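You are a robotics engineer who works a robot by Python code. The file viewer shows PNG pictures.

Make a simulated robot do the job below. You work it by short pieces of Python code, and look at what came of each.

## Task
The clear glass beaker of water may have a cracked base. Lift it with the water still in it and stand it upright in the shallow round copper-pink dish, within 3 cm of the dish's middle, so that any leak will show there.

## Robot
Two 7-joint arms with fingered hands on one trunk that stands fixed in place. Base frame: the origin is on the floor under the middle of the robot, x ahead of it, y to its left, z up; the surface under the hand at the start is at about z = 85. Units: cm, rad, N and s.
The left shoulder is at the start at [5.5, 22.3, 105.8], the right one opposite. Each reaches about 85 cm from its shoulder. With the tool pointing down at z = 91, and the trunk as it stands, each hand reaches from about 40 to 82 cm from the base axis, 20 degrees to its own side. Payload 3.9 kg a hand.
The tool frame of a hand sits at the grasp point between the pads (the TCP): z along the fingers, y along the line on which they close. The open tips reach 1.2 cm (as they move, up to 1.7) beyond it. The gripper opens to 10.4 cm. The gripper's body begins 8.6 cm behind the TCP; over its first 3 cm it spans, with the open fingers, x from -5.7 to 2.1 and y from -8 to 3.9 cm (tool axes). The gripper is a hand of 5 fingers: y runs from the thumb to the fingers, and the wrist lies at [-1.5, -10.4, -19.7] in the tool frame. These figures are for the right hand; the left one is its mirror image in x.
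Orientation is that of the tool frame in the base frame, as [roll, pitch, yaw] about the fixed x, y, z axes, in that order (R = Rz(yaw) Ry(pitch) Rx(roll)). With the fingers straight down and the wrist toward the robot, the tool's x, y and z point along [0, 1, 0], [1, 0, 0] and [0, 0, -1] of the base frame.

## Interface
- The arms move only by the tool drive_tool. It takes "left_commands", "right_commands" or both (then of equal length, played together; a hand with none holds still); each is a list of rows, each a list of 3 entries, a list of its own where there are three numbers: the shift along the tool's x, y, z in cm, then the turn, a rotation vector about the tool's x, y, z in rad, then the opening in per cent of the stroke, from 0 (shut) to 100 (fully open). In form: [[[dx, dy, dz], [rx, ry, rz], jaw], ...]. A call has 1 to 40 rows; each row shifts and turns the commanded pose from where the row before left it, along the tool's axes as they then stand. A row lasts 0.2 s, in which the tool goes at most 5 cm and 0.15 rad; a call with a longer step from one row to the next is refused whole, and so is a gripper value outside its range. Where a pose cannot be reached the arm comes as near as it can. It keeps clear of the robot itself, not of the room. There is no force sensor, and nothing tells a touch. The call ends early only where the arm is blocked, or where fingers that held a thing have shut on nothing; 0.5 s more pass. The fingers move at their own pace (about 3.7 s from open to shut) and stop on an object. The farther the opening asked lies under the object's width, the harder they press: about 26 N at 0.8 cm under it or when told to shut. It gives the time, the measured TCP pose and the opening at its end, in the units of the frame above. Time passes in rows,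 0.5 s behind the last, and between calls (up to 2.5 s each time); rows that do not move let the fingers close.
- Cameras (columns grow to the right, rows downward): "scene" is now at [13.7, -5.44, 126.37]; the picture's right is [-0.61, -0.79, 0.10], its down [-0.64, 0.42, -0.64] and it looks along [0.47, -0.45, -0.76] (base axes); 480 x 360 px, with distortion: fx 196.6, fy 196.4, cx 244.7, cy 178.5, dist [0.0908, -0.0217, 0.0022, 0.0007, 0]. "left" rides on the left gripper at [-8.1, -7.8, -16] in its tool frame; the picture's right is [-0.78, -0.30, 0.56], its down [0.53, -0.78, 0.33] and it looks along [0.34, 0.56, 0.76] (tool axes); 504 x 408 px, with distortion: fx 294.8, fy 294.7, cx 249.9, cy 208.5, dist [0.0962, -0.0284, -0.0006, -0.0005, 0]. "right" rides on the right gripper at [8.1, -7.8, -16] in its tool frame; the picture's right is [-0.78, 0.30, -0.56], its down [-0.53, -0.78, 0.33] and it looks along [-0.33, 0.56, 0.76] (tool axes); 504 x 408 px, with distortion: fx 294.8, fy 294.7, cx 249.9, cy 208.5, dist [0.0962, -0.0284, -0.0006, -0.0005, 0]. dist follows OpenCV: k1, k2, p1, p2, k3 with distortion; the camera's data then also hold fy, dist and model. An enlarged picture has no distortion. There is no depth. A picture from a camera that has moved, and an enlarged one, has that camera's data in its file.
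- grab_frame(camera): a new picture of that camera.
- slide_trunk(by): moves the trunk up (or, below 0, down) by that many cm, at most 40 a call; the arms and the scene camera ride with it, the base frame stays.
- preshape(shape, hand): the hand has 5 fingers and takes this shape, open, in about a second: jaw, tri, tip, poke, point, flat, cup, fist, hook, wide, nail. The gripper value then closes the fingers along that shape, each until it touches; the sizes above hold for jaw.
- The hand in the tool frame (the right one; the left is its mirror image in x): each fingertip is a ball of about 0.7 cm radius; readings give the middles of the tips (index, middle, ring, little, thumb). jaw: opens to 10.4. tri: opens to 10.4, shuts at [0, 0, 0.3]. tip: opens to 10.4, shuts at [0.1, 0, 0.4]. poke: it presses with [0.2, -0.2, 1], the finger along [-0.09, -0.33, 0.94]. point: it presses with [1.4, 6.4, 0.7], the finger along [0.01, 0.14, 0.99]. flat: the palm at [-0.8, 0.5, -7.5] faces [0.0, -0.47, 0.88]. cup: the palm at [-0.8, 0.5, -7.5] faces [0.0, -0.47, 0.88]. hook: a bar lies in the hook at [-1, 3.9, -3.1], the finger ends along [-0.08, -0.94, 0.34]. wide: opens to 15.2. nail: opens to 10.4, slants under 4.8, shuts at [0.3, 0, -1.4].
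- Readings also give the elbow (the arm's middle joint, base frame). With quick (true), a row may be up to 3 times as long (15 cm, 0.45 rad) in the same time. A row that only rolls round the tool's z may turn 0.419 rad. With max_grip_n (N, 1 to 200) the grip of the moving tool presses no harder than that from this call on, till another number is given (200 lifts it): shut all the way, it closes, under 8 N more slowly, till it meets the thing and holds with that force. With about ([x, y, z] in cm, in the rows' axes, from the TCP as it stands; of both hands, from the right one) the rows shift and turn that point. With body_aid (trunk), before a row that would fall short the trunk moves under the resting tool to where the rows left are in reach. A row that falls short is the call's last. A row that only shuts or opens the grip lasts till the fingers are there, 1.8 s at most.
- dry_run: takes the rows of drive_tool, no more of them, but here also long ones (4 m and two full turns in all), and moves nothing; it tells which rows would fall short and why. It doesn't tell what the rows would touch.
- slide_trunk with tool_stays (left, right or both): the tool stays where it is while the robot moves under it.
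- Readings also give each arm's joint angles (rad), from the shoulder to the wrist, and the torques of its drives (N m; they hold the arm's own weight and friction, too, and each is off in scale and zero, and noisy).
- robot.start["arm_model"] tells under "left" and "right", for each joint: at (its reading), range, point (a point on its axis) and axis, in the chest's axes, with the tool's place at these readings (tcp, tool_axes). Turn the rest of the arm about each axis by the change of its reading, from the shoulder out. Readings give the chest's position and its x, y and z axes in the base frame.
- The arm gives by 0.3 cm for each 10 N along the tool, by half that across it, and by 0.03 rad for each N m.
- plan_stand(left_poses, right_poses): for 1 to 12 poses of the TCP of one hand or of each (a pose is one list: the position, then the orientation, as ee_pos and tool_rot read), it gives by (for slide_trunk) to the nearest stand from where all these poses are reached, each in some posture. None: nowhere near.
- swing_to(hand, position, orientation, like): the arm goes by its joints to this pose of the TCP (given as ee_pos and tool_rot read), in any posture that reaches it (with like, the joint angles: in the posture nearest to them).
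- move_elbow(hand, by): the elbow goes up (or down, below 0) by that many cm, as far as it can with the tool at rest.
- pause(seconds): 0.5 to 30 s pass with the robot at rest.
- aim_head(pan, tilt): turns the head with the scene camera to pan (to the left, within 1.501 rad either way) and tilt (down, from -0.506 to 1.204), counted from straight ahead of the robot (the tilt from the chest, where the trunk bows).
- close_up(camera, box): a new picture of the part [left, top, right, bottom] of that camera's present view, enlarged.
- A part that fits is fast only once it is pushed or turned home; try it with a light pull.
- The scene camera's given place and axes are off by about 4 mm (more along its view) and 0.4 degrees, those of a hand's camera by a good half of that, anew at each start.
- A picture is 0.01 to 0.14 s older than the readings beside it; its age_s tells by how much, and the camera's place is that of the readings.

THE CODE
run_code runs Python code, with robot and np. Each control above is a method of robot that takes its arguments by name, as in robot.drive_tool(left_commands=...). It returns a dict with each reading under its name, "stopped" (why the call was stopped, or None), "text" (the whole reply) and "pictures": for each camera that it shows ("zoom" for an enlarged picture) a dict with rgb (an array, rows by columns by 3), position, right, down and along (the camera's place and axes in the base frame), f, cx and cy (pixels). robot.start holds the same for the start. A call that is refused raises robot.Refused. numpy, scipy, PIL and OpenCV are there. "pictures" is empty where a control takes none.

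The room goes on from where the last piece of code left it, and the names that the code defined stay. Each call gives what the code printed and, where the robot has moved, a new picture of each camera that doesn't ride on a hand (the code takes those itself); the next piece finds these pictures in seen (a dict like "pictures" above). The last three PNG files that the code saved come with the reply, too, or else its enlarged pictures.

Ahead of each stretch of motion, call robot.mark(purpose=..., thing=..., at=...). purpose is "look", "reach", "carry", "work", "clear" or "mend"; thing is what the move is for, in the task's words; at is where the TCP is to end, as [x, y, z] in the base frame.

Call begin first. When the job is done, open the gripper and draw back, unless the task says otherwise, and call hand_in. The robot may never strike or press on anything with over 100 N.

Request:
begin()

```text
The code runs in /workdir/runs/start0.
clock: 0.0
left_ee_pos: [47.33, -4.13, 111.33]
left_tool_rot: [-3.141, -0.001, 1.572]
left_opening: 10.38
left_shape: jaw
left_fingertips: [[-0.59, 5.82, 0.2], [1.09, 5.94, 0.4], [2.79, 5.95, -0.05], [4.3, 5.73, -1.84], [0.03, -5.91, 0.18]]
left_joint angles: [2.032, 0.11, -1.091, 1.581, 1.201, -1.988, 1.311]
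left_joint torques: [10.6, 2.26, 4.39, -2.94, -0.76, 0.45, -0.09]
left_elbow: [36.65, 24.17, 116.42]
right_ee_pos: [42.29, -42.56, 108.99]
right_tool_rot: [-3.14, -0.002, 1.571]
right_opening: 10.38
right_shape: jaw
right_fingertips: [[0.65, 5.76, 0.27], [-1.15, 5.9, 0.4], [-2.84, 5.88, 0.02], [-4.32, 5.7, -1.85], [0.03, -5.95, 0.21]]
right_joint angles: [1.386, 1.19, -0.246, 1.852, 1.347, -2.0, 0.389]
right_joint torques: [10.7, 4.76, 3.06, 0.13, -0.26, 0.73, 0.0]
right_elbow: [18.02, -52.44, 103.43]
trunk travel left (down, up): [-18.1, 21.0]
chest position: [1.8, -0.22, 106.5]
chest axes: [[0.9873, 0.0001, -0.1589], [0.0002, 1.0, 0.0021], [0.1589, -0.0021, 0.9873]]
head pan, tilt: [-0.66, 0.74]
at 0 s; pictures: scene
```

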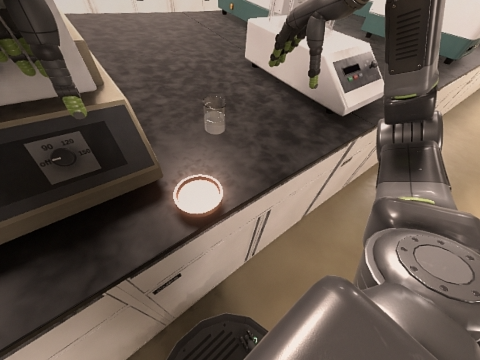

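```python
from PIL import Image
import cv2
print(robot.start.keys())
print(robot.start["arm_model"])
def save(p,name,scale=1):
    im=Image.fromarray(np.asarray(p['rgb']).astype(np.uint8))
    if scale!=1: im=im.resize((im.width*scale,im.height*scale),Image.LANCZOS)
    im.save(name)
s0=robot.grab_frame(camera="scene")['pictures']['scene']
print({k:v for k,v in s0.items() if k!='rgb'})
save(s0,'s0.png',3)
r0=robot.grab_frame(camera="right")['pictures']['right']; save(r0,'r0.png',2)
l0=robot.grab_frame(camera="left")['pictures']['left']; save(l0,'l0.png',2)
print({k:v for k,v in r0.items() if k!='rgb'})
print({k:v for k,v in l0.items() if k!='rgb'})
```

```text
dict_keys(['stopped', 'text', 'clock', 'left_ee_pos', 'left_tool_rot', 'left_opening', 'left_shape', 'left_fingertips', 'left_joint angles', 'left_joint torques', 'left_elbow', 'right_ee_pos', 'right_tool_rot', 'right_opening', 'right_shape', 'right_fingertips', 'right_joint angles', 'right_joint torques', 'right_elbow', 'trunk travel left (down, up)', 'chest position', 'chest axes', 'head pan, tilt', 'pictures', 'arm_model'])
{'left': {'at': [2.03104, 0.10943, -1.09013, 1.58179, 1.20079, -1.98863, 1.31039], 'range': [[-1.15192, 2.96706], [-0.40143, 2.56563], [-2.56563, 2.56563], [0.03491, 2.51327], [-2.86234, 2.86234], [-2.00713, 2.00713], [-3.00197, 3.00197]], 'point': [[3.83, 15.58, 0.01], [3.83, 22.53, 0.0], [12.58, 23.61, 4.35], [32.74, 24.37, 15.42], [33.27, 16.04, 20.71], [30.61, -2.09, 30.04], [34.57, -2.1, 26.23]], 'axis': [[-0.0003, -1.0, 0.0021], [-0.4456, 0.002, 0.8952], [-0.8899, -0.1098, -0.4427], [0.4401, -0.4613, -0.7704], [0.1294, 0.8816, -0.454], [-0.6693, -0.2602, -0.696], [-0.7212, 0.0023, 0.6927]], 'slides': [False, False, False, False, False, False, False], 'tcp': [44.06, -3.65, 12.23], 'tool_axes':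 [[-0.0003, 1.0, -0.0036], [0.9873, 0.0008, 0.1591], [0.1591, -0.0035, -0.9873]]}, 'right': {'at': [1.38649, 1.19119, -0.24679, 1.85267, 1.3467, -2.00085, 0.38886], 'range': [[-1.15192, 2.96706], [-0.40143, 2.56563], [-2.56563, 2.56563], [0.03491, 2.51327], [-2.86234, 2.86234], [-2.00713, 2.00713], [-3.00197, 3.00197]], 'point': [[3.82, -15.13, 0.07], [3.81, -22.08, 0.09], [7.39, -31.21, -0.55], [16.54, -52.33, -0.23], [20.2, -50.71, 8.81], [26.0, -43.57, 27.2], [29.97, -43.58, 23.39]], 'axis': [[-0.0003, -1.0, 0.0021], [-0.1817, -0.002, -0.9834], [0.3641, -0.9291, -0.0654], [-0.8414, -0.3582, 0.4047], [0.2824, 0.3471, 0.8943], [0.2624, -0.9247, 0.276], [0.721, -0.0023, -0.6929]], 'slides': [False, False, False, False, False, False, False], 'tcp': [39.45, -42.12, 9.38], 'tool_axes': [[0.0004, 1.0, -0.0029], [0.9873, 0.0001, 0.1588], [0.1588, -0.0029, -0.9873]]}}
{'position': array([ 13.7 ,  -5.44, 126.37]), 'right': array([-0.6059, -0.7897,  0.0958]), 'down': array([-0.6433,  0.4156, -0.643 ]), 'along': array([ 0.468 , -0.4512, -0.7598]), 'f': 196.6, 'cx': 244.7, 'cy': 178.5, 'fy': 196.4, 'dist': array([ 0.0908, -0.0217,  0.0022,  0.0007,  0.    ]), 'model': 'radial', 'age_s': 0.03}
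{'position': array([ 34.56, -34.62, 125.07]), 'right': array([ 0.2983, -0.7766,  0.5548]), 'down': array([-0.7768, -0.5353, -0.3316]), 'along': array([ 0.5545, -0.3321, -0.763 ]), 'f': 294.8, 'cx': 249.9, 'cy': 208.5, 'fy': 294.7, 'dist': array([ 0.0962, -0.0284, -0.0006, -0.0005,  0.    ]), 'model': 'radial', 'age_s': 0.044}
{'position': array([ 39.46, -12.12, 127.15]), 'right': array([-0.2973, -0.776 , -0.5563]), 'down': array([-0.7776,  0.5349, -0.3305]), 'along': array([ 0.554 ,  0.3344, -0.7624]), 'f': 294.8, 'cx': 249.9, 'cy': 208.5, 'fy': 294.7, 'dist': array([ 0.0962, -0.0284, -0.0006, -0.0005,  0.    ]), 'model': 'radial', 'age_s': 0.032}
at 0 s; pictures: s0.png, r0.png, l0.png
```

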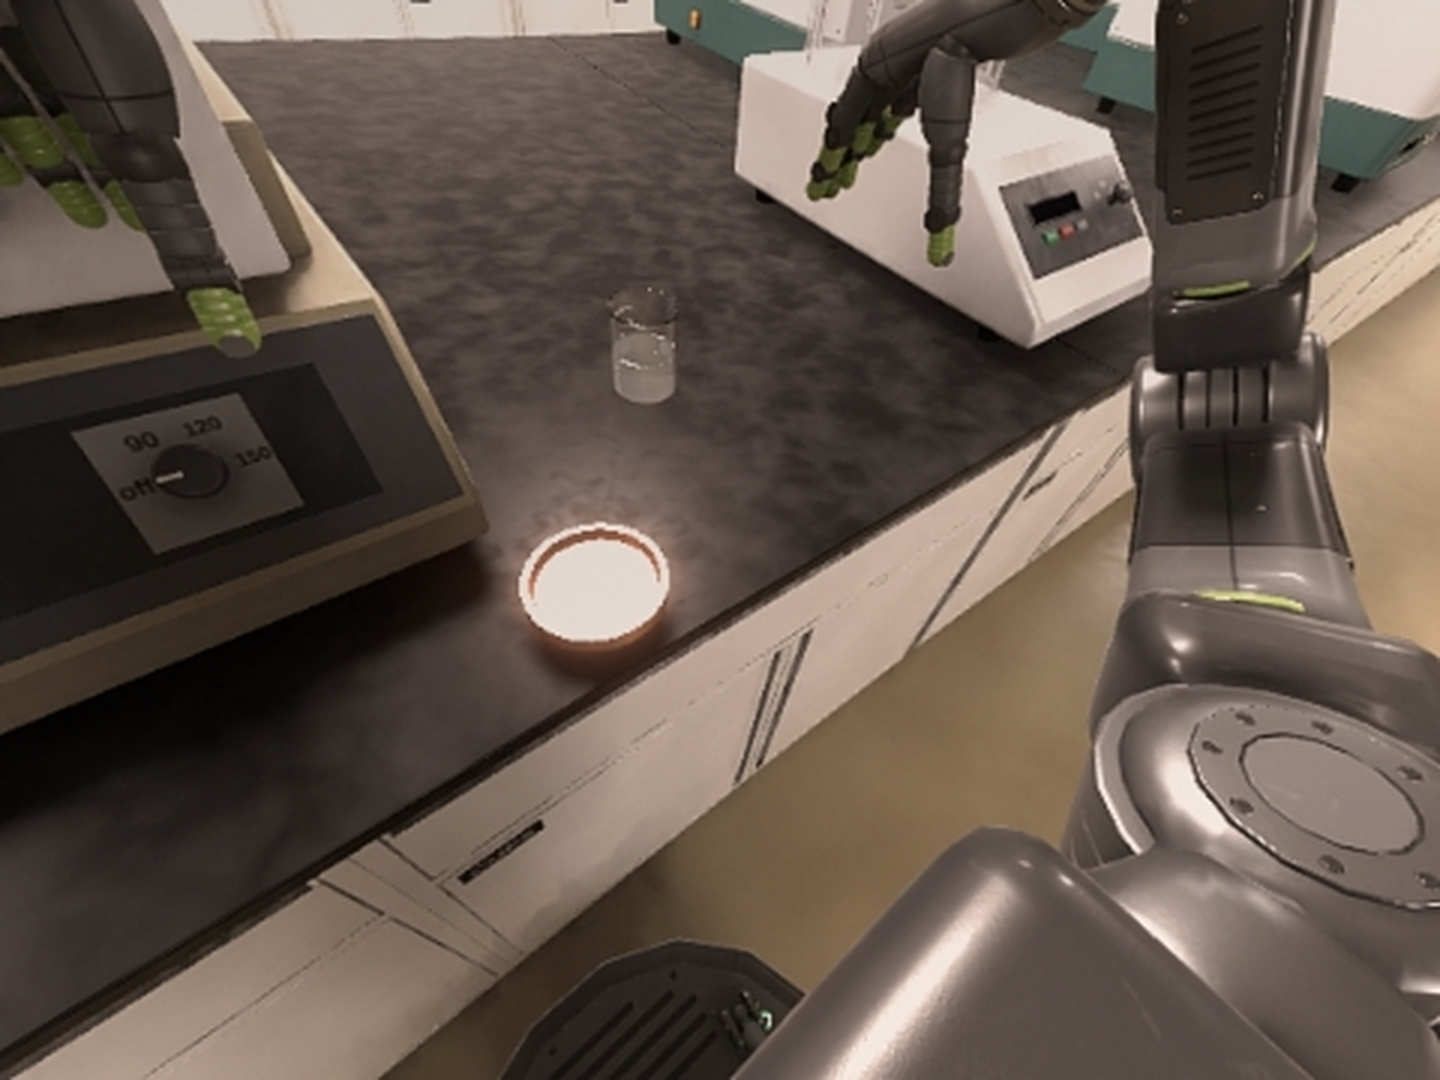

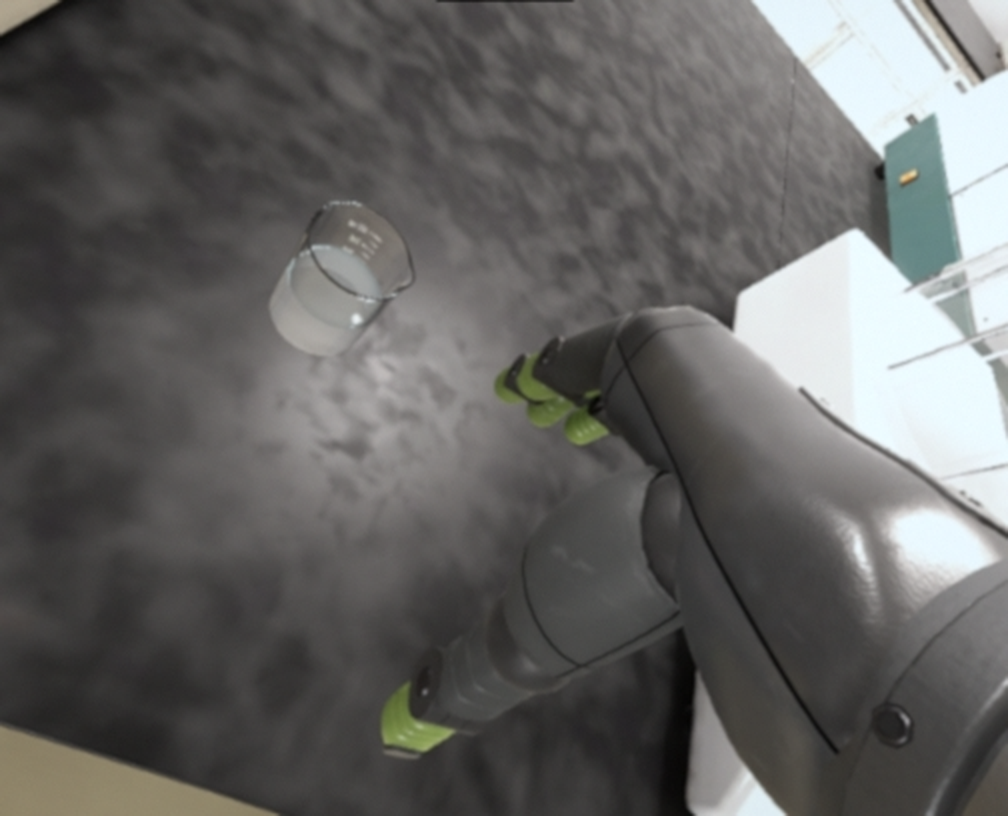

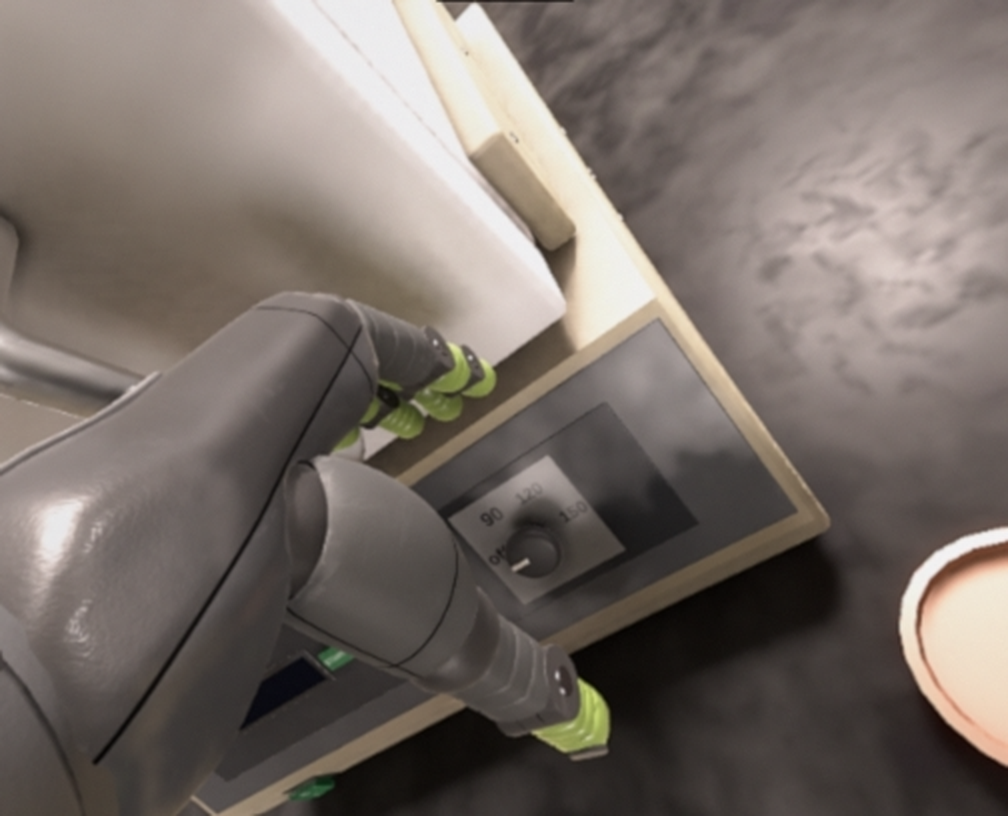

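```python
zb=robot.close_up(camera="scene",box=[180,85,250,145])['pictures']['zoom']; save(zb,'zb.png',2)
zr=robot.close_up(camera="right",box=[120,90,225,190])['pictures']['zoom']; save(zr,'zr.png',2)
zd=robot.close_up(camera="scene",box=[160,165,240,230])['pictures']['zoom']; save(zd,'zd.png',2)
for z in (zb,zr,zd): print(z['rgb'].shape,{k:v for k,v in z.items() if k!='rgb'})
```

```text
(358, 480, 3) {'position': array([ 13.7 ,  -5.44, 126.37]), 'right': array([-0.6059, -0.7897,  0.0958]), 'down': array([-0.6433,  0.4156, -0.643 ]), 'along': array([ 0.468 , -0.4512, -0.7598]), 'f': 1197.5, 'cx': 418.9, 'cy': 560.9, 'age_s': 0.03}
(408, 504, 3) {'position': array([ 34.56, -34.62, 125.07]), 'right': array([ 0.2983, -0.7766,  0.5548]), 'down': array([-0.7768, -0.5353, -0.3316]), 'along': array([ 0.5545, -0.3321, -0.763 ]), 'f': 1222.0, 'cx': 567.2, 'cy': 483.5, 'age_s': 0.044}
(358, 480, 3) {'position': array([ 13.7 ,  -5.44, 126.37]), 'right': array([-0.6059, -0.7897,  0.0958]), 'down': array([-0.6433,  0.4156, -0.643 ]), 'along': array([ 0.468 , -0.4512, -0.7598]), 'f': 1090.5, 'cx': 484.5, 'cy': 74.6, 'age_s': 0.03}
at 0 s; pictures: zb.png, zr.png, zd.png
```

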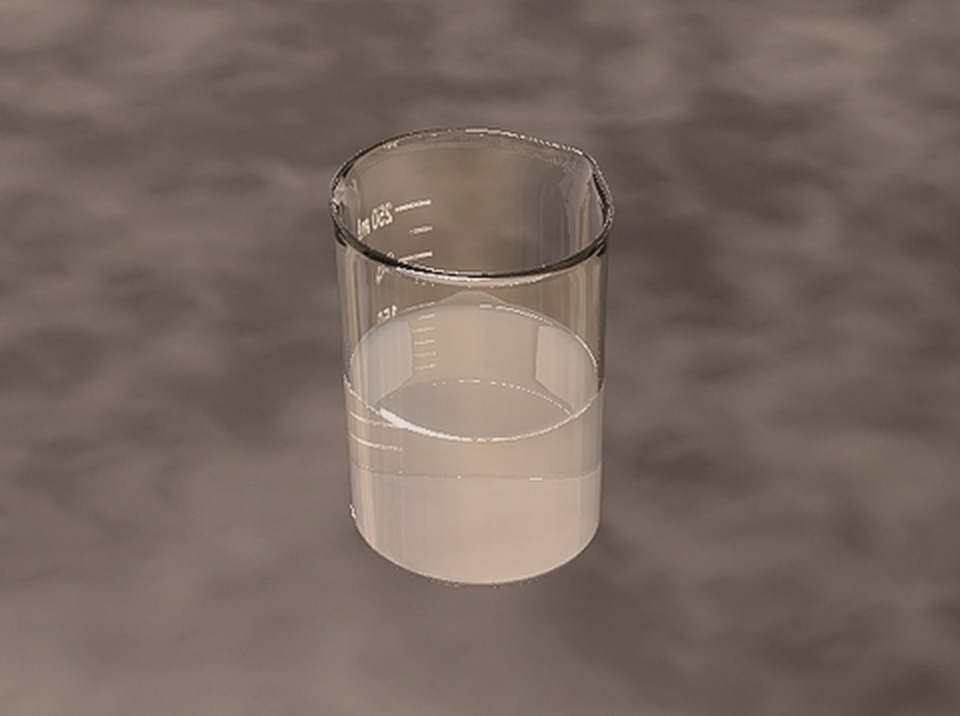

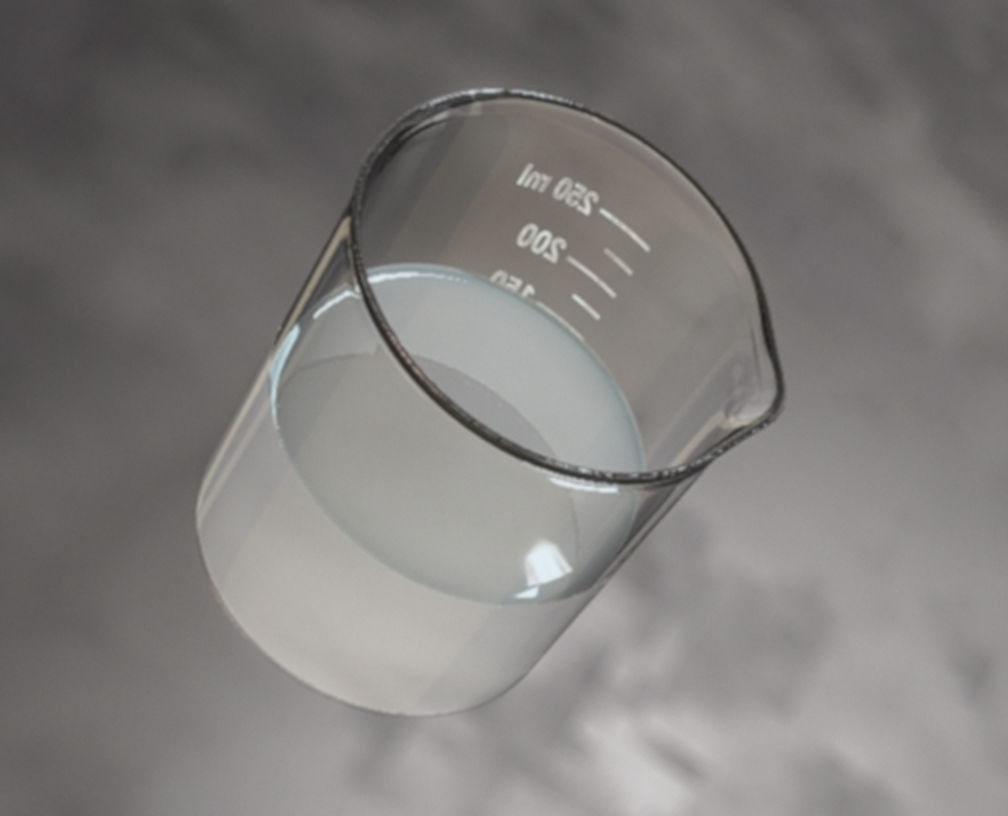

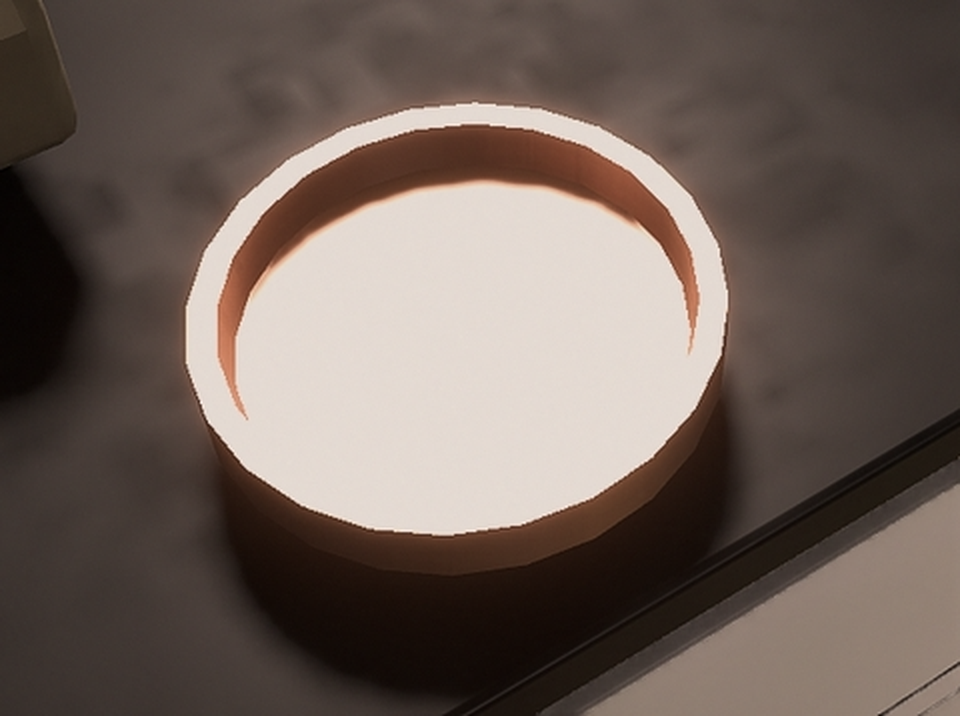

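```python
from scipy.optimize import least_squares
from scipy.spatial.transform import Rotation as Rot
def ray(p,u,v):
    fx=p['f'];fy=p.get('fy',fx)
    if 'dist' in p:
        K=np.array([[fx,0,p['cx']],[0,fy,p['cy']],[0,0,1]])
        x,y=cv2.undistortPoints(np.array([[[u,v]]],float),K,np.array(p['dist'],float))[0,0]
    else: x,y=(u-p['cx'])/fx,(v-p['cy'])/fy
    d=x*np.array(p['right'])+y*np.array(p['down'])+np.array(p['along'])
    return np.array(p['position']),d/np.linalg.norm(d)
def onz(p,u,v,z):
    o,d=ray(p,u,v); return o+d*(z-o[2])/d[2]
def proj(p,P):
    P=np.atleast_2d(P)-np.array(p['position'])
    c=np.stack([P@p['right'],P@p['down'],P@p['along']],1)
    fx=p['f'];fy=p.get('fy',fx)
    K=np.array([[fx,0,p['cx']],[0,fy,p['cy']],[0,0,1]])
    return cv2.projectPoints(c,np.zeros(3),np.zeros(3),K,np.array(p.get('dist',np.zeros(5)),float))[0][:,0]
def h(pts,s=2): return [((u+.5)/s-.5,(v+.5)/s-.5) for u,v in pts]
rim_s=h([(332,200),(346,166),(400,137),(465,129),(611,210),(590,248),(540,271),(480,276),(420,270),(370,253),(341,228)])
base_s=h([(353,522),(375,555),(420,577),(480,584),(540,574),(580,552),(599,522)])
rim_r=h([(354,220),(370,162),(420,112),(500,94),(580,108),(660,155),(720,215),(700,463),(640,478),(560,467),(480,430),(410,365),(370,300)])
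base_r=h([(197,520),(215,590),(260,650),(330,697),(410,715),(480,705)])
def circ(obs,x0):
    def f(x):
        return [np.linalg.norm(onz(p,u,v,x[2])[:2]-x[:2])-x[3] for p,pts in obs for u,v in pts]
    r=least_squares(f,x0); return r.x.round(2),np.abs(r.fun).max().round(2)
print('rim',circ([(zb,rim_s),(zr,rim_r)],[55,-35,94,3.5]))
print('base',circ([(zb,base_s),(zr,base_r)],[55,-35,85,3.5]))
def circz(p,pts,z):
    P=np.array([onz(p,u,v,z)[:2] for u,v in pts])
    r=least_squares(lambda x:np.linalg.norm(P-x[:2],axis=1)-x[2],[*P.mean(0),4]); return r.x.round(2)
for z in (84,85,86): print(z,circz(zb,base_s,z),circz(zr,base_r,z))
dish_s=h([(186,320),(205,250),(285,160),(345,128),(410,108),(475,102),(540,108),(600,126),(690,198),(719,245),(728,300),(722,355),(696,412),(655,460),(595,497),(522,525),(445,535),(370,528),(300,505),(243,468),(205,420)])
dishb_s=h([(375,566),(450,575),(525,563),(595,535),(655,497)])
for z in (86,87,88): print(z,circz(zd,dish_s,z))
zl=robot.close_up(camera="left",box=[384,250,504,400])['pictures']['zoom']; save(zl,'zl.png',2)
```

```text
rim (array([ 61.06, -34.57,  95.29,   3.4 ]), np.float64(0.39))
base (array([-8.596510e+04,  2.557436e+04,  8.745000e+01,  8.975372e+04]), np.float64(2.05))
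84 [ 64.12 -35.9    3.59] [ 62.48 -34.73   3.48]
85 [ 62.93 -35.18   3.51] [ 61.8  -34.72   3.39]
86 [ 61.74 -34.46   3.42] [ 61.12 -34.72   3.31]
86 [ 41.23 -17.08   5.95]
87 [ 40.55 -16.79   5.81]
88 [ 39.87 -16.5    5.66]
at 0 s; pictures: zl.png
```

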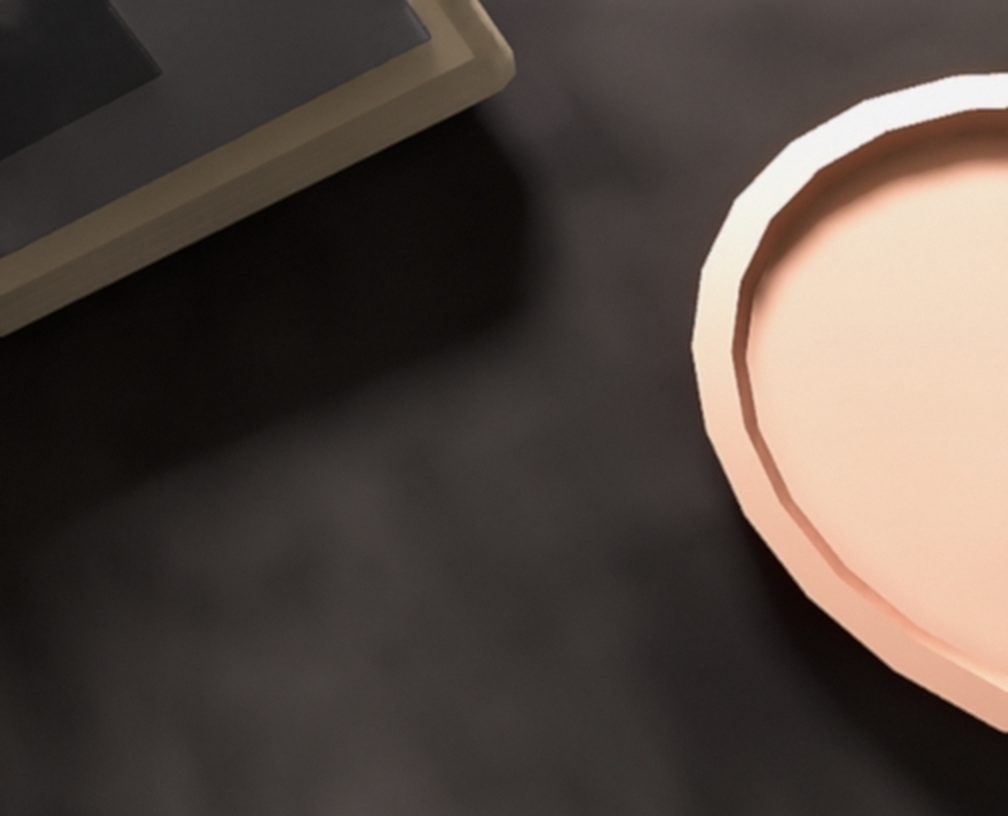

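```python
dish_l=h([(955,76),(864,101),(790,146),(735,203),(702,271),(692,347),(706,430),(744,514),(807,595),(893,669),(1000,731)])
print('dish',circ([(zd,dish_s),(zl,dish_l)],[40.5,-17,87,5.8]))
for z in (86,87,87.5,88,89): print(z,circz(zd,dish_s,z),circz(zl,dish_l,z))
for z in (94,94.5,95,95.5,96): print('rim',z,circz(zb,rim_s,z),circz(zr,rim_r,z))
def tri(obs):
    A=np.zeros((3,3));b=np.zeros(3);rs=[]
    for p,(u,v) in obs:
        o,d=ray(p,u,v);M=np.eye(3)-np.outer(d,d);A+=M;b+=M@o;rs.append((o,M))
    X=np.linalg.solve(A,b);return X.round(2),[np.linalg.norm(M@(X-o)).round(2) for o,M in rs]
print('panel bottom corner',tri([(s0,h([(467,493)],3)[0]),(l0,h([(799,511)])[0])]))
print('panel top corner',tri([(s0,h([(373,315)],3)[0]),(l0,h([(659,317)])[0])]))
print('body corner',tri([(s0,h([(488,527)],3)[0]),(l0,h([(830,524)])[0])]))
print('lid corner',tri([(s0,h([(290,266)],3)[0]),(l0,h([(566,312)])[0])]))
print('white corner',tri([(s0,h([(744,58)],3)[0]),(r0,h([(857,229)])[0])]))
print('white corner bottom',tri([(s0,h([(736,172)],3)[0]),(r0,h([(737,296)])[0])]))
for z in (85,86):
  print(z,'edge',[onz(s0,*h([q],3)[0],z).round(1) for q in [(0,1052),(620,675),(1130,380)]],[onz(r0,*h([q])[0],z).round(1) for q in [(0,722),(275,812)]])
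print('white front', onz(s0,*h([(1030,347)],3)[0],87.5))
# dish bottom outer edge radius for trial heights
for zt in (87,87.5,88):
    c=circz(zd,dish_s,zt)
    for dz in (1.5,1.8,2.0,2.2):
        print(zt,dz,np.round([np.linalg.norm(onz(zd,u,v,zt-dz)[:2]-c[:2])-c[2] for u,v in dishb_s],2))
z1=robot.close_up(camera="scene",box=[230,0,400,130])['pictures']['zoom']; save(z1,'z1.png',2)
z2=robot.close_up(camera="scene",box=[0,0,200,200])['pictures']['zoom']; save(z2,'z2.png',2)
```

```text
dish (array([ 39.46, -16.37,  88.58,   5.55]), np.float64(0.1))
86 [ 41.23 -17.08   5.95] [ 39.45 -16.71   5.92]
87 [ 40.55 -16.79   5.81] [ 39.45 -16.59   5.77]
87.5 [ 40.21 -16.64   5.73] [ 39.45 -16.54   5.7 ]
88 [ 39.87 -16.5    5.66] [ 39.45 -16.48   5.63]
89 [ 39.18 -16.21   5.51] [ 39.45 -16.37   5.49]
rim 94 [ 63.33 -35.56   3.6 ] [ 61.94 -34.75   3.46]
rim 94.5 [ 62.57 -35.1    3.54] [ 61.5  -34.75   3.41]
rim 95 [ 61.8  -34.63   3.48] [ 61.06 -34.75   3.35]
rim 95.5 [ 61.03 -34.17   3.43] [ 60.62 -34.75   3.29]
rim 96 [ 60.27 -33.7    3.37] [ 60.18 -34.74   3.24]
panel bottom corner (array([ 48.43, -11.1 ,  92.98]), [np.float64(0.02), np.float64(0.02)])
panel top corner (array([ 56.86, -10.98, 102.64]), [np.float64(0.08), np.float64(0.08)])
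body corner (array([ 48.15, -11.79,  89.03]), [np.float64(0.12), np.float64(0.12)])
lid corner (array([ 57.6 ,  -7.9 , 106.12]), [np.float64(0.02), np.float64(0.02)])
white corner (array([ 99.09, -75.66, 103.07]), [np.float64(0.46), np.float64(0.46)])
white corner bottom (array([ 95.97, -73.49,  90.19]), [np.float64(0.44), np.float64(0.44)])
85 edge [array([33.1, 17.9, 85. ]), array([ 33.1, -14.4,  85. ]), array([ 32.5, -88.3,  85. ])] [array([ 32.8, -33.8,  85. ]), array([ 32.8, -47.9,  85. ])]
86 edge [array([32.6, 17.3, 86. ]), array([ 32.6, -14.2,  86. ]), array([ 32.1, -86.3,  86. ])] [array([ 32.8, -33.8,  86. ]), array([ 32.8, -47.6,  86. ])]
white front [ 42.20902679 -78.84355378  87.5       ]
87 1.5 [-0.    0.05  0.02 -0.01  0.05]
87 1.8 [-0.16 -0.12 -0.16 -0.17 -0.07]
87 2.0 [-0.25 -0.23 -0.27 -0.27 -0.16]
87 2.2 [-0.35 -0.34 -0.38 -0.37 -0.24]
87.5 1.5 [-0.01  0.04  0.01 -0.01  0.05]
87.5 1.8 [-0.16 -0.13 -0.16 -0.17 -0.08]
87.5 2.0 [-0.26 -0.24 -0.27 -0.27 -0.16]
87.5 2.2 [-0.36 -0.35 -0.39 -0.38 -0.24]
88 1.5 [-0.02  0.03 -0.   -0.02  0.04]
88 1.8 [-0.17 -0.14 -0.17 -0.18 -0.09]
88 2.0 [-0.27 -0.25 -0.29 -0.29 -0.17]
88 2.2 [-0.37 -0.36 -0.4  -0.39 -0.25]
at 0 s; pictures: z1.png, z2.png
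```

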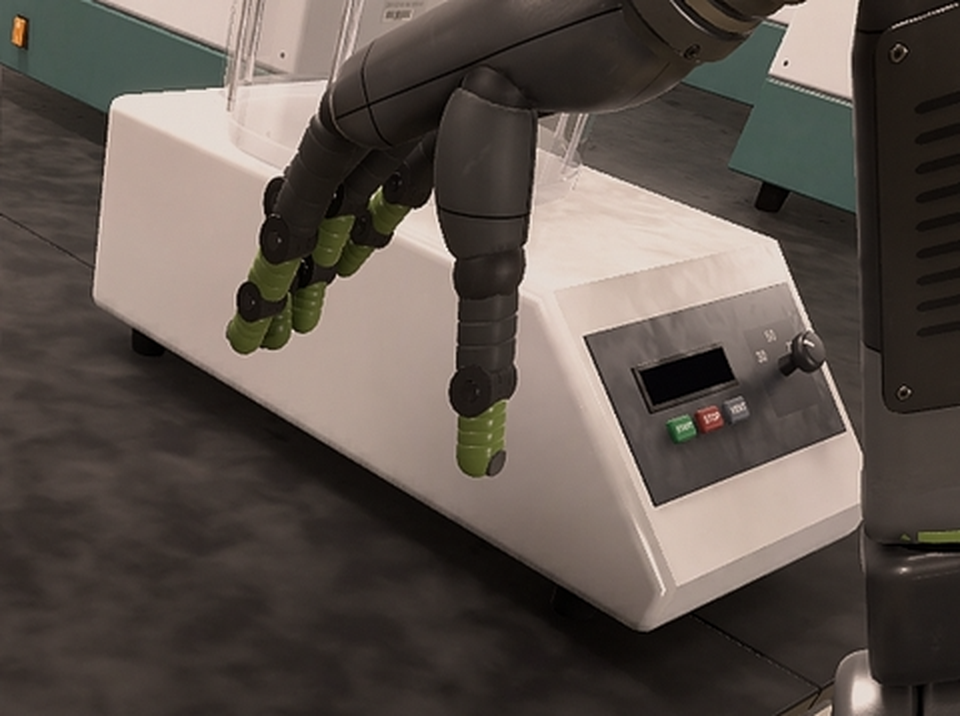

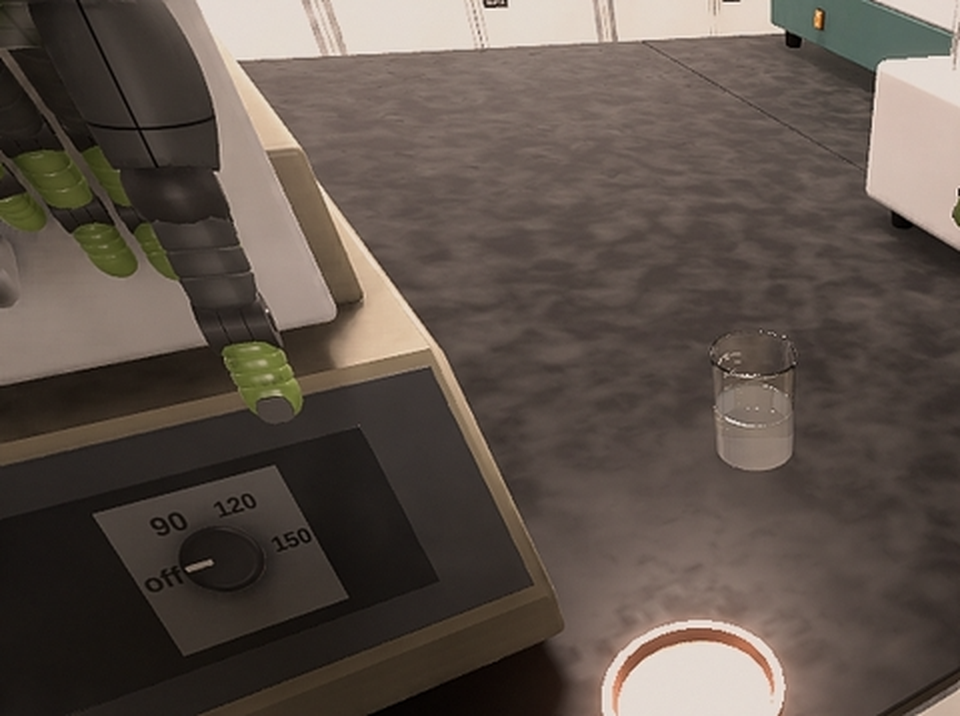

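```python
print('spout',onz(zr,*h([(779,405)])[0],95))
def pose(st,hand='right'):
    return np.array(st[hand+'_ee_pos'],float),Rot.from_euler('xyz',st[hand+'_tool_rot'])
Rdown=Rot.from_matrix(np.array([[0,1,0],[1,0,0],[0,0,-1]]).T)
def Ryaw(deg): return Rot.from_euler('z',deg,degrees=True)*Rdown
def rows_from(p0,R0,poses,jaw):
    rows=[];p,R=p0,R0
    for i,(q,S) in enumerate(poses):
        j=jaw[i] if hasattr(jaw,'__len__') else jaw
        rows.append([R.inv().apply(q-p).tolist(),(R.inv()*S).as_rotvec().tolist(),float(j)]);p,R=q,S
    return rows
from math import comb
def bez(ctrl,R0,R1,n):
    ctrl=np.array(ctrl,float);k=len(ctrl)-1
    tt=np.linspace(0,1,400)
    C=sum(comb(k,i)*((1-tt)**(k-i)*tt**i)[:,None]*ctrl[i] for i in range(k+1))
    L=np.r_[0,np.cumsum(np.linalg.norm(np.diff(C,axis=0),axis=1))];L/=L[-1]
    rv=(R0.inv()*R1).as_rotvec();out=[]
    for i in range(1,n+1):
        s=0.5-0.5*np.cos(np.pi*i/n)
        out.append((np.array([np.interp(s,L,C[:,a]) for a in range(3)]),R0*Rot.from_rotvec(rv*s)))
    return out
p0,R0=pose(robot.start)
for y0,y1 in ((0,0),(0,20),(0,35)):
    ps=[(np.array([61.3,-34.6,100.5]),Ryaw(y0)),(np.array([61.3,-34.6,92.5]),Ryaw(y0)),(np.array([61.3,-34.6,97]),Ryaw(y0)),(np.array([39.6,-16.5,97]),Ryaw(y1)),(np.array([39.6,-16.5,92.5]),Ryaw(y1)),(np.array([39.6,-16.5,101]),Ryaw(y1)),(np.array([42,-30,106]),Ryaw(y1))]
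    print(y0,y1,robot.dry_run(right_commands=rows_from(p0,R0,ps,100))['text'])
```

```text
spout [ 61.58857656 -38.37380706  95.        ]
0 0 every row is in reach
right fingertips at the last pose, as now bent (base frame): [[47.7, -29.3, 105.9], [47.8, -31.0, 105.8], [47.8, -32.7, 106.2], [47.6, -34.2, 108.1], [36.0, -29.9, 106.0]]
0 20 every row is in reach
right fingertips at the last pose, as now bent (base frame): [[47.2, -27.4, 105.9], [47.9, -28.9, 105.8], [48.5, -30.5, 106.2], [48.8, -32.0, 108.1], [36.4, -31.9, 106.0]]
0 35 every row is in reach
right fingertips at the last pose, as now bent (base frame): [[46.4, -26.1, 105.9], [47.4, -27.4, 105.8], [48.4, -28.8, 106.2], [49.1, -30.2, 108.1], [37.1, -33.3, 106.0]]
at 0 s; pictures: scene
```

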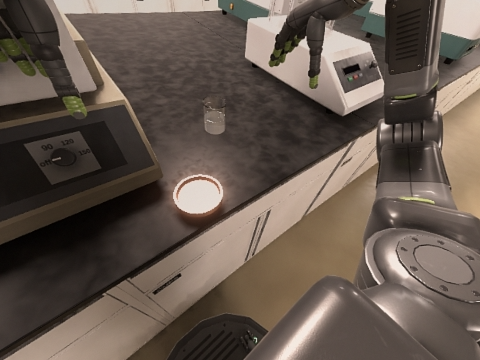

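```python
robot.mark(purpose="reach",thing="clear glass beaker of water",at=[61.2,-34.7,92.4])
st=robot.preshape(shape="tri",hand="right")
print(st['right_fingertips'],st['right_opening'])
p0,R0=pose(st)
pre=np.array([61.2,-34.7,99.5])
ps=bez([p0,[54,-37.5,108],[61.2,-34.7,105],pre],R0,Ryaw(0),11)
st=robot.drive_tool(right_commands=rows_from(p0,R0,ps,100))
print(st['text'])
r1=robot.grab_frame(camera="right")['pictures']['right']; save(r1,'r1.png',2)
c=proj(r1,[61.2,-34.7,91])[0];print(c)
zr1=robot.close_up(camera="right",box=[int(c[0]-75),int(c[1]-70),int(c[0]+75),int(c[1]+60)])['pictures']['zoom']; save(zr1,'zr1.png',2)
zb1=robot.close_up(camera="scene",box=[160,50,270,145])['pictures']['zoom']; save(zb1,'zb1.png',2)
```

```text
[[0.85, 5.81, 0.34], [-0.94, 5.98, 0.42], [-2.51, -0.71, -4.98], [-3.67, -0.87, -5.56], [0.03, -5.95, 0.21]] 10.2
clock: 4.3
left_ee_pos: [47.37, -4.1, 111.35]
left_tool_rot: [-3.141, -0.003, 1.572]
left_opening: 10.38
left_shape: jaw
left_fingertips: [[-0.59, 5.82, 0.2], [1.09, 5.94, 0.4], [2.79, 5.95, -0.05], [4.3, 5.73, -1.84], [0.03, -5.91, 0.18]]
left_joint angles: [2.035, 0.106, -1.089, 1.58, 1.203, -1.991, 1.311]
left_joint torques: [10.29, 2.42, 4.09, -2.65, -0.75, 0.5, -0.13]
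left_elbow: [36.65, 24.17, 116.42]
right_ee_pos: [61.26, -34.69, 99.55]
right_tool_rot: [-3.139, 0.001, 1.571]
right_opening: 10.2
right_shape: tri
right_fingertips: [[0.85, 5.81, 0.34], [-0.94, 5.98, 0.42], [-2.48, -0.68, -5.46], [-3.66, -0.84, -6.2], [0.03, -6.06, 0.24]]
right_joint angles: [1.517, 0.864, -0.771, 1.492, 1.051, -1.6, 0.4]
right_joint torques: [18.28, 2.66, 4.21, 1.59, -0.18, 0.59, 0.03]
right_elbow: [27.23, -46.56, 102.32]
right joints allow a turn about the tool's z of: [2.094, -1.571]
trunk travel left (down, up): [-18.1, 21.0]
chest position: [1.79, -0.16, 106.32]
chest axes: [[0.9871, 0.0003, -0.1604], [0.0, 1.0, 0.0017], [0.1604, -0.0017, 0.9871]]
head pan, tilt: [-0.66, 0.74]
[189.12661115 282.88647706]
at 4 s; pictures: scene, r1.png, zr1.png, zb1.png
```

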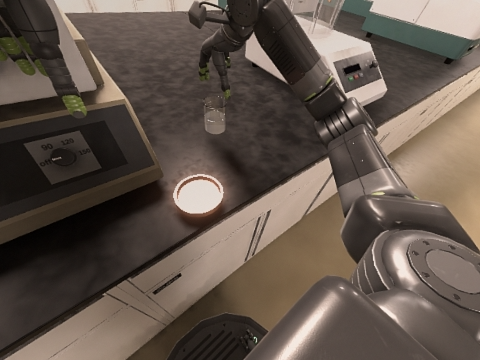

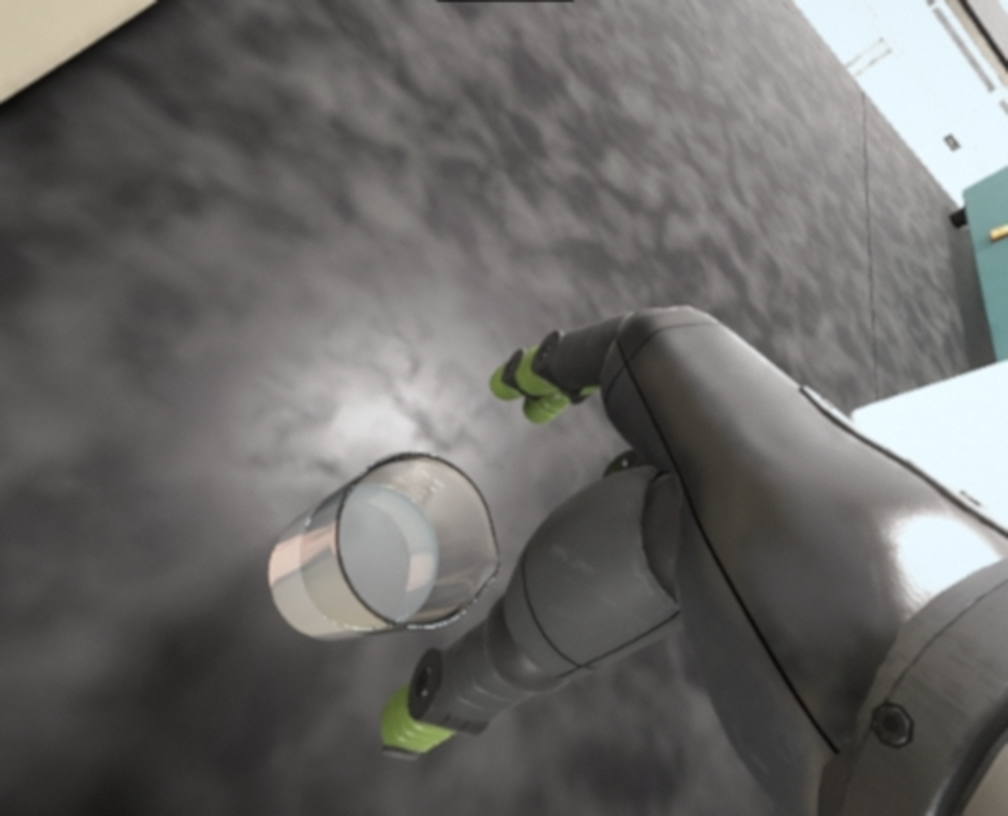

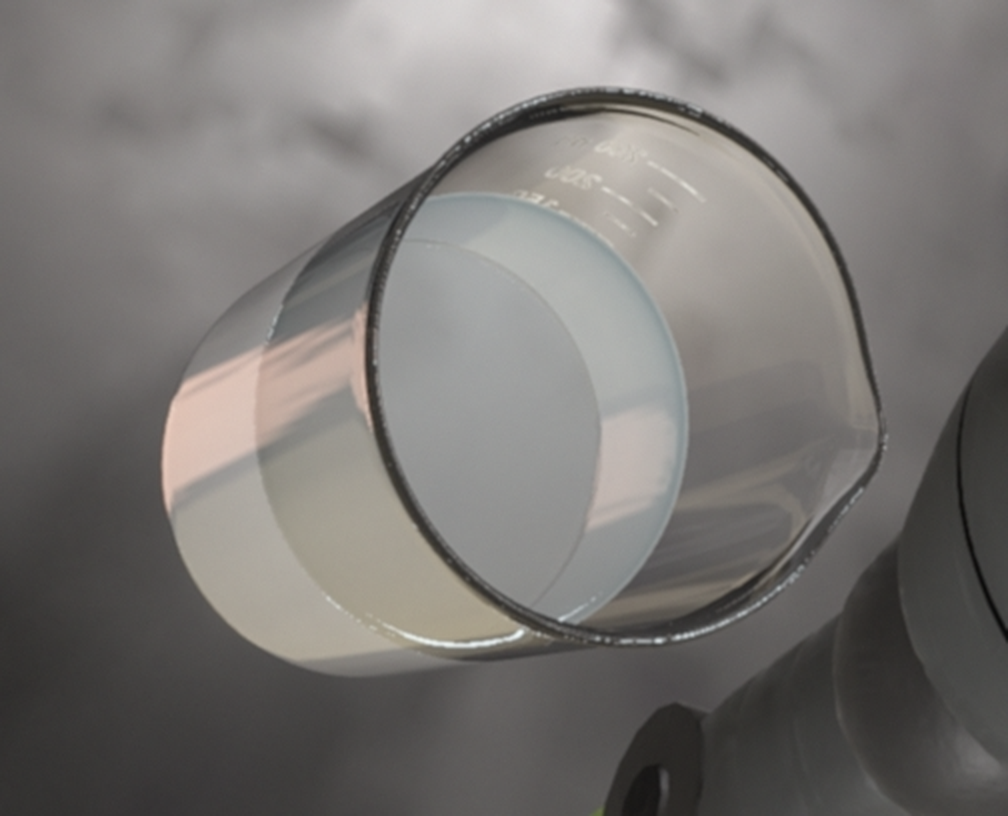

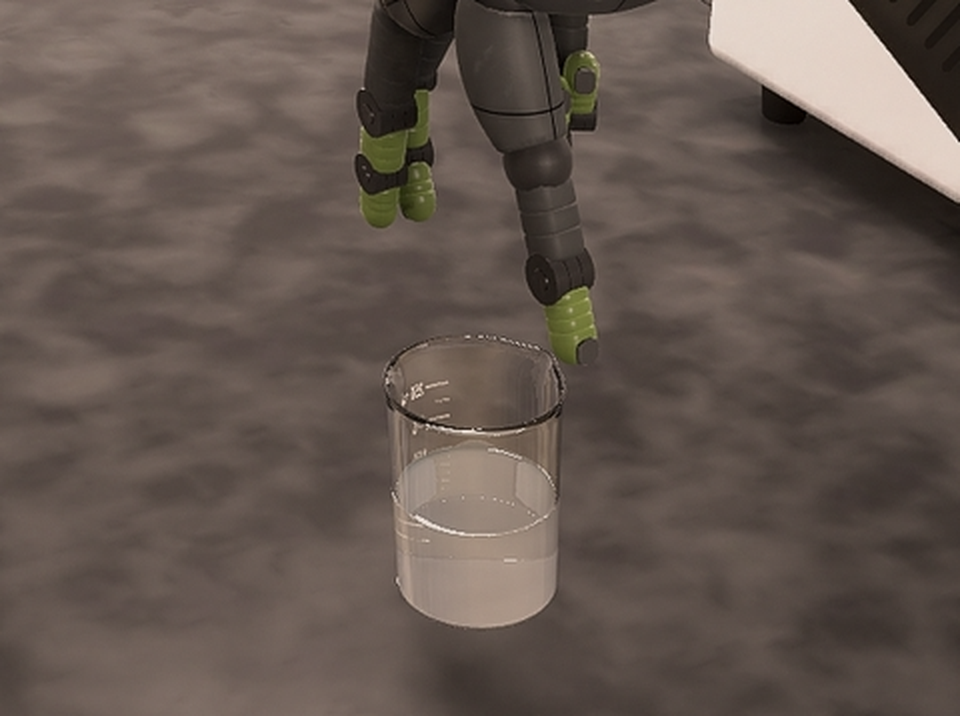

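```python
rim_r1=h([(371,360),(378,280),(405,213),(450,158),(520,110),(600,93),(680,106),(760,153),(820,220),(760,600),(700,630),(630,639),(560,629),(490,595),(430,535),(388,455)])
base_r1=h([(215,325),(180,382),(162,460),(172,530),(200,590),(245,638),(300,666),(350,676)])
print('rim',circ([(zr,rim_r),(zr1,rim_r1)],[61,-34.7,95,3.4]))
print('base',circ([(zr,base_r),(zr1,base_r1)],[61,-34.7,86,3.3]))
for z in (94,94.5,95,95.5): print('rim',z,circz(zr,rim_r,z),circz(zr1,rim_r1,z))
for z in (85,85.5,86,86.5): print('base',z,circz(zr,base_r,z),circz(zr1,base_r1,z))
p,R=pose(st)
tips=p+R.apply(st['right_fingertips'])
print(tips.round(2)); print((proj(zb1,tips)*2).round(0)); print((proj(r1,tips)*2).round(0))
for y in (0,1,2,3):
    print(y,[(z,(proj(zb1,p+R.apply([-2.5,y,z]))[0]*2).round(0).tolist()) for z in (-4,-3,-2)])
zh=robot.close_up(camera="scene",box=[190,35,260,100])['pictures']['zoom']
im=cv2.resize(zh['rgb'].astype(np.uint8),None,fx=2,fy=2,interpolation=cv2.INTER_CUBIC)
for q in proj(zh,tips)*2+.5: cv2.circle(im,(int(q[0]),int(q[1])),3,(255,0,0),-1)
Image.fromarray(im).save('zh.png')
zh2=robot.close_up(camera="right",box=[230,150,370,270])['pictures']['zoom']; save(zh2,'zh2.png',2)
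```

```text
rim (array([ 62.18, -34.85,  93.8 ,   3.49]), np.float64(0.13))
base (array([ 62.09, -34.79,  84.42,   3.34]), np.float64(0.11))
rim 94 [ 61.94 -34.75   3.46] [ 62.15 -34.86   3.47]
rim 94.5 [ 61.5  -34.75   3.41] [ 61.94 -34.67   3.39]
rim 95 [ 61.06 -34.75   3.35] [ 61.74 -34.48   3.31]
rim 95.5 [ 60.62 -34.75   3.29] [ 61.54 -34.29   3.23]
base 85 [ 61.8  -34.72   3.39] [ 62.04 -34.77   3.38]
base 85.5 [ 61.46 -34.72   3.35] [ 61.9  -34.63   3.33]
base 86 [ 61.12 -34.72   3.31] [ 61.76 -34.5    3.27]
base 86.5 [ 60.78 -34.72   3.27] [ 61.62 -34.37   3.22]
[[ 67.07 -33.84  99.19]
 [ 67.24 -35.63  99.12]
 [ 60.59 -37.16 105.01]
 [ 60.44 -38.34 105.76]
 [ 55.2  -34.66  99.33]]
[[381. 219.]
 [420. 210.]
 [552. 105.]
 [584.  78.]
 [576. 353.]]
[[510. 383.]
 [545. 405.]
 [665. 554.]
 [719. 577.]
 [409. 730.]]
0 [(-4, [541.0, 142.0]), (-3, [541.0, 172.0]), (-2, [540.0, 201.0])]
1 [(-4, [525.0, 131.0]), (-3, [525.0, 161.0]), (-2, [525.0, 190.0])]
2 [(-4, [510.0, 121.0]), (-3, [510.0, 150.0]), (-2, [510.0, 179.0])]
3 [(-4, [495.0, 110.0]), (-3, [495.0, 139.0]), (-2, [495.0, 168.0])]
at 4 s; pictures: zh.png, zh2.png
```

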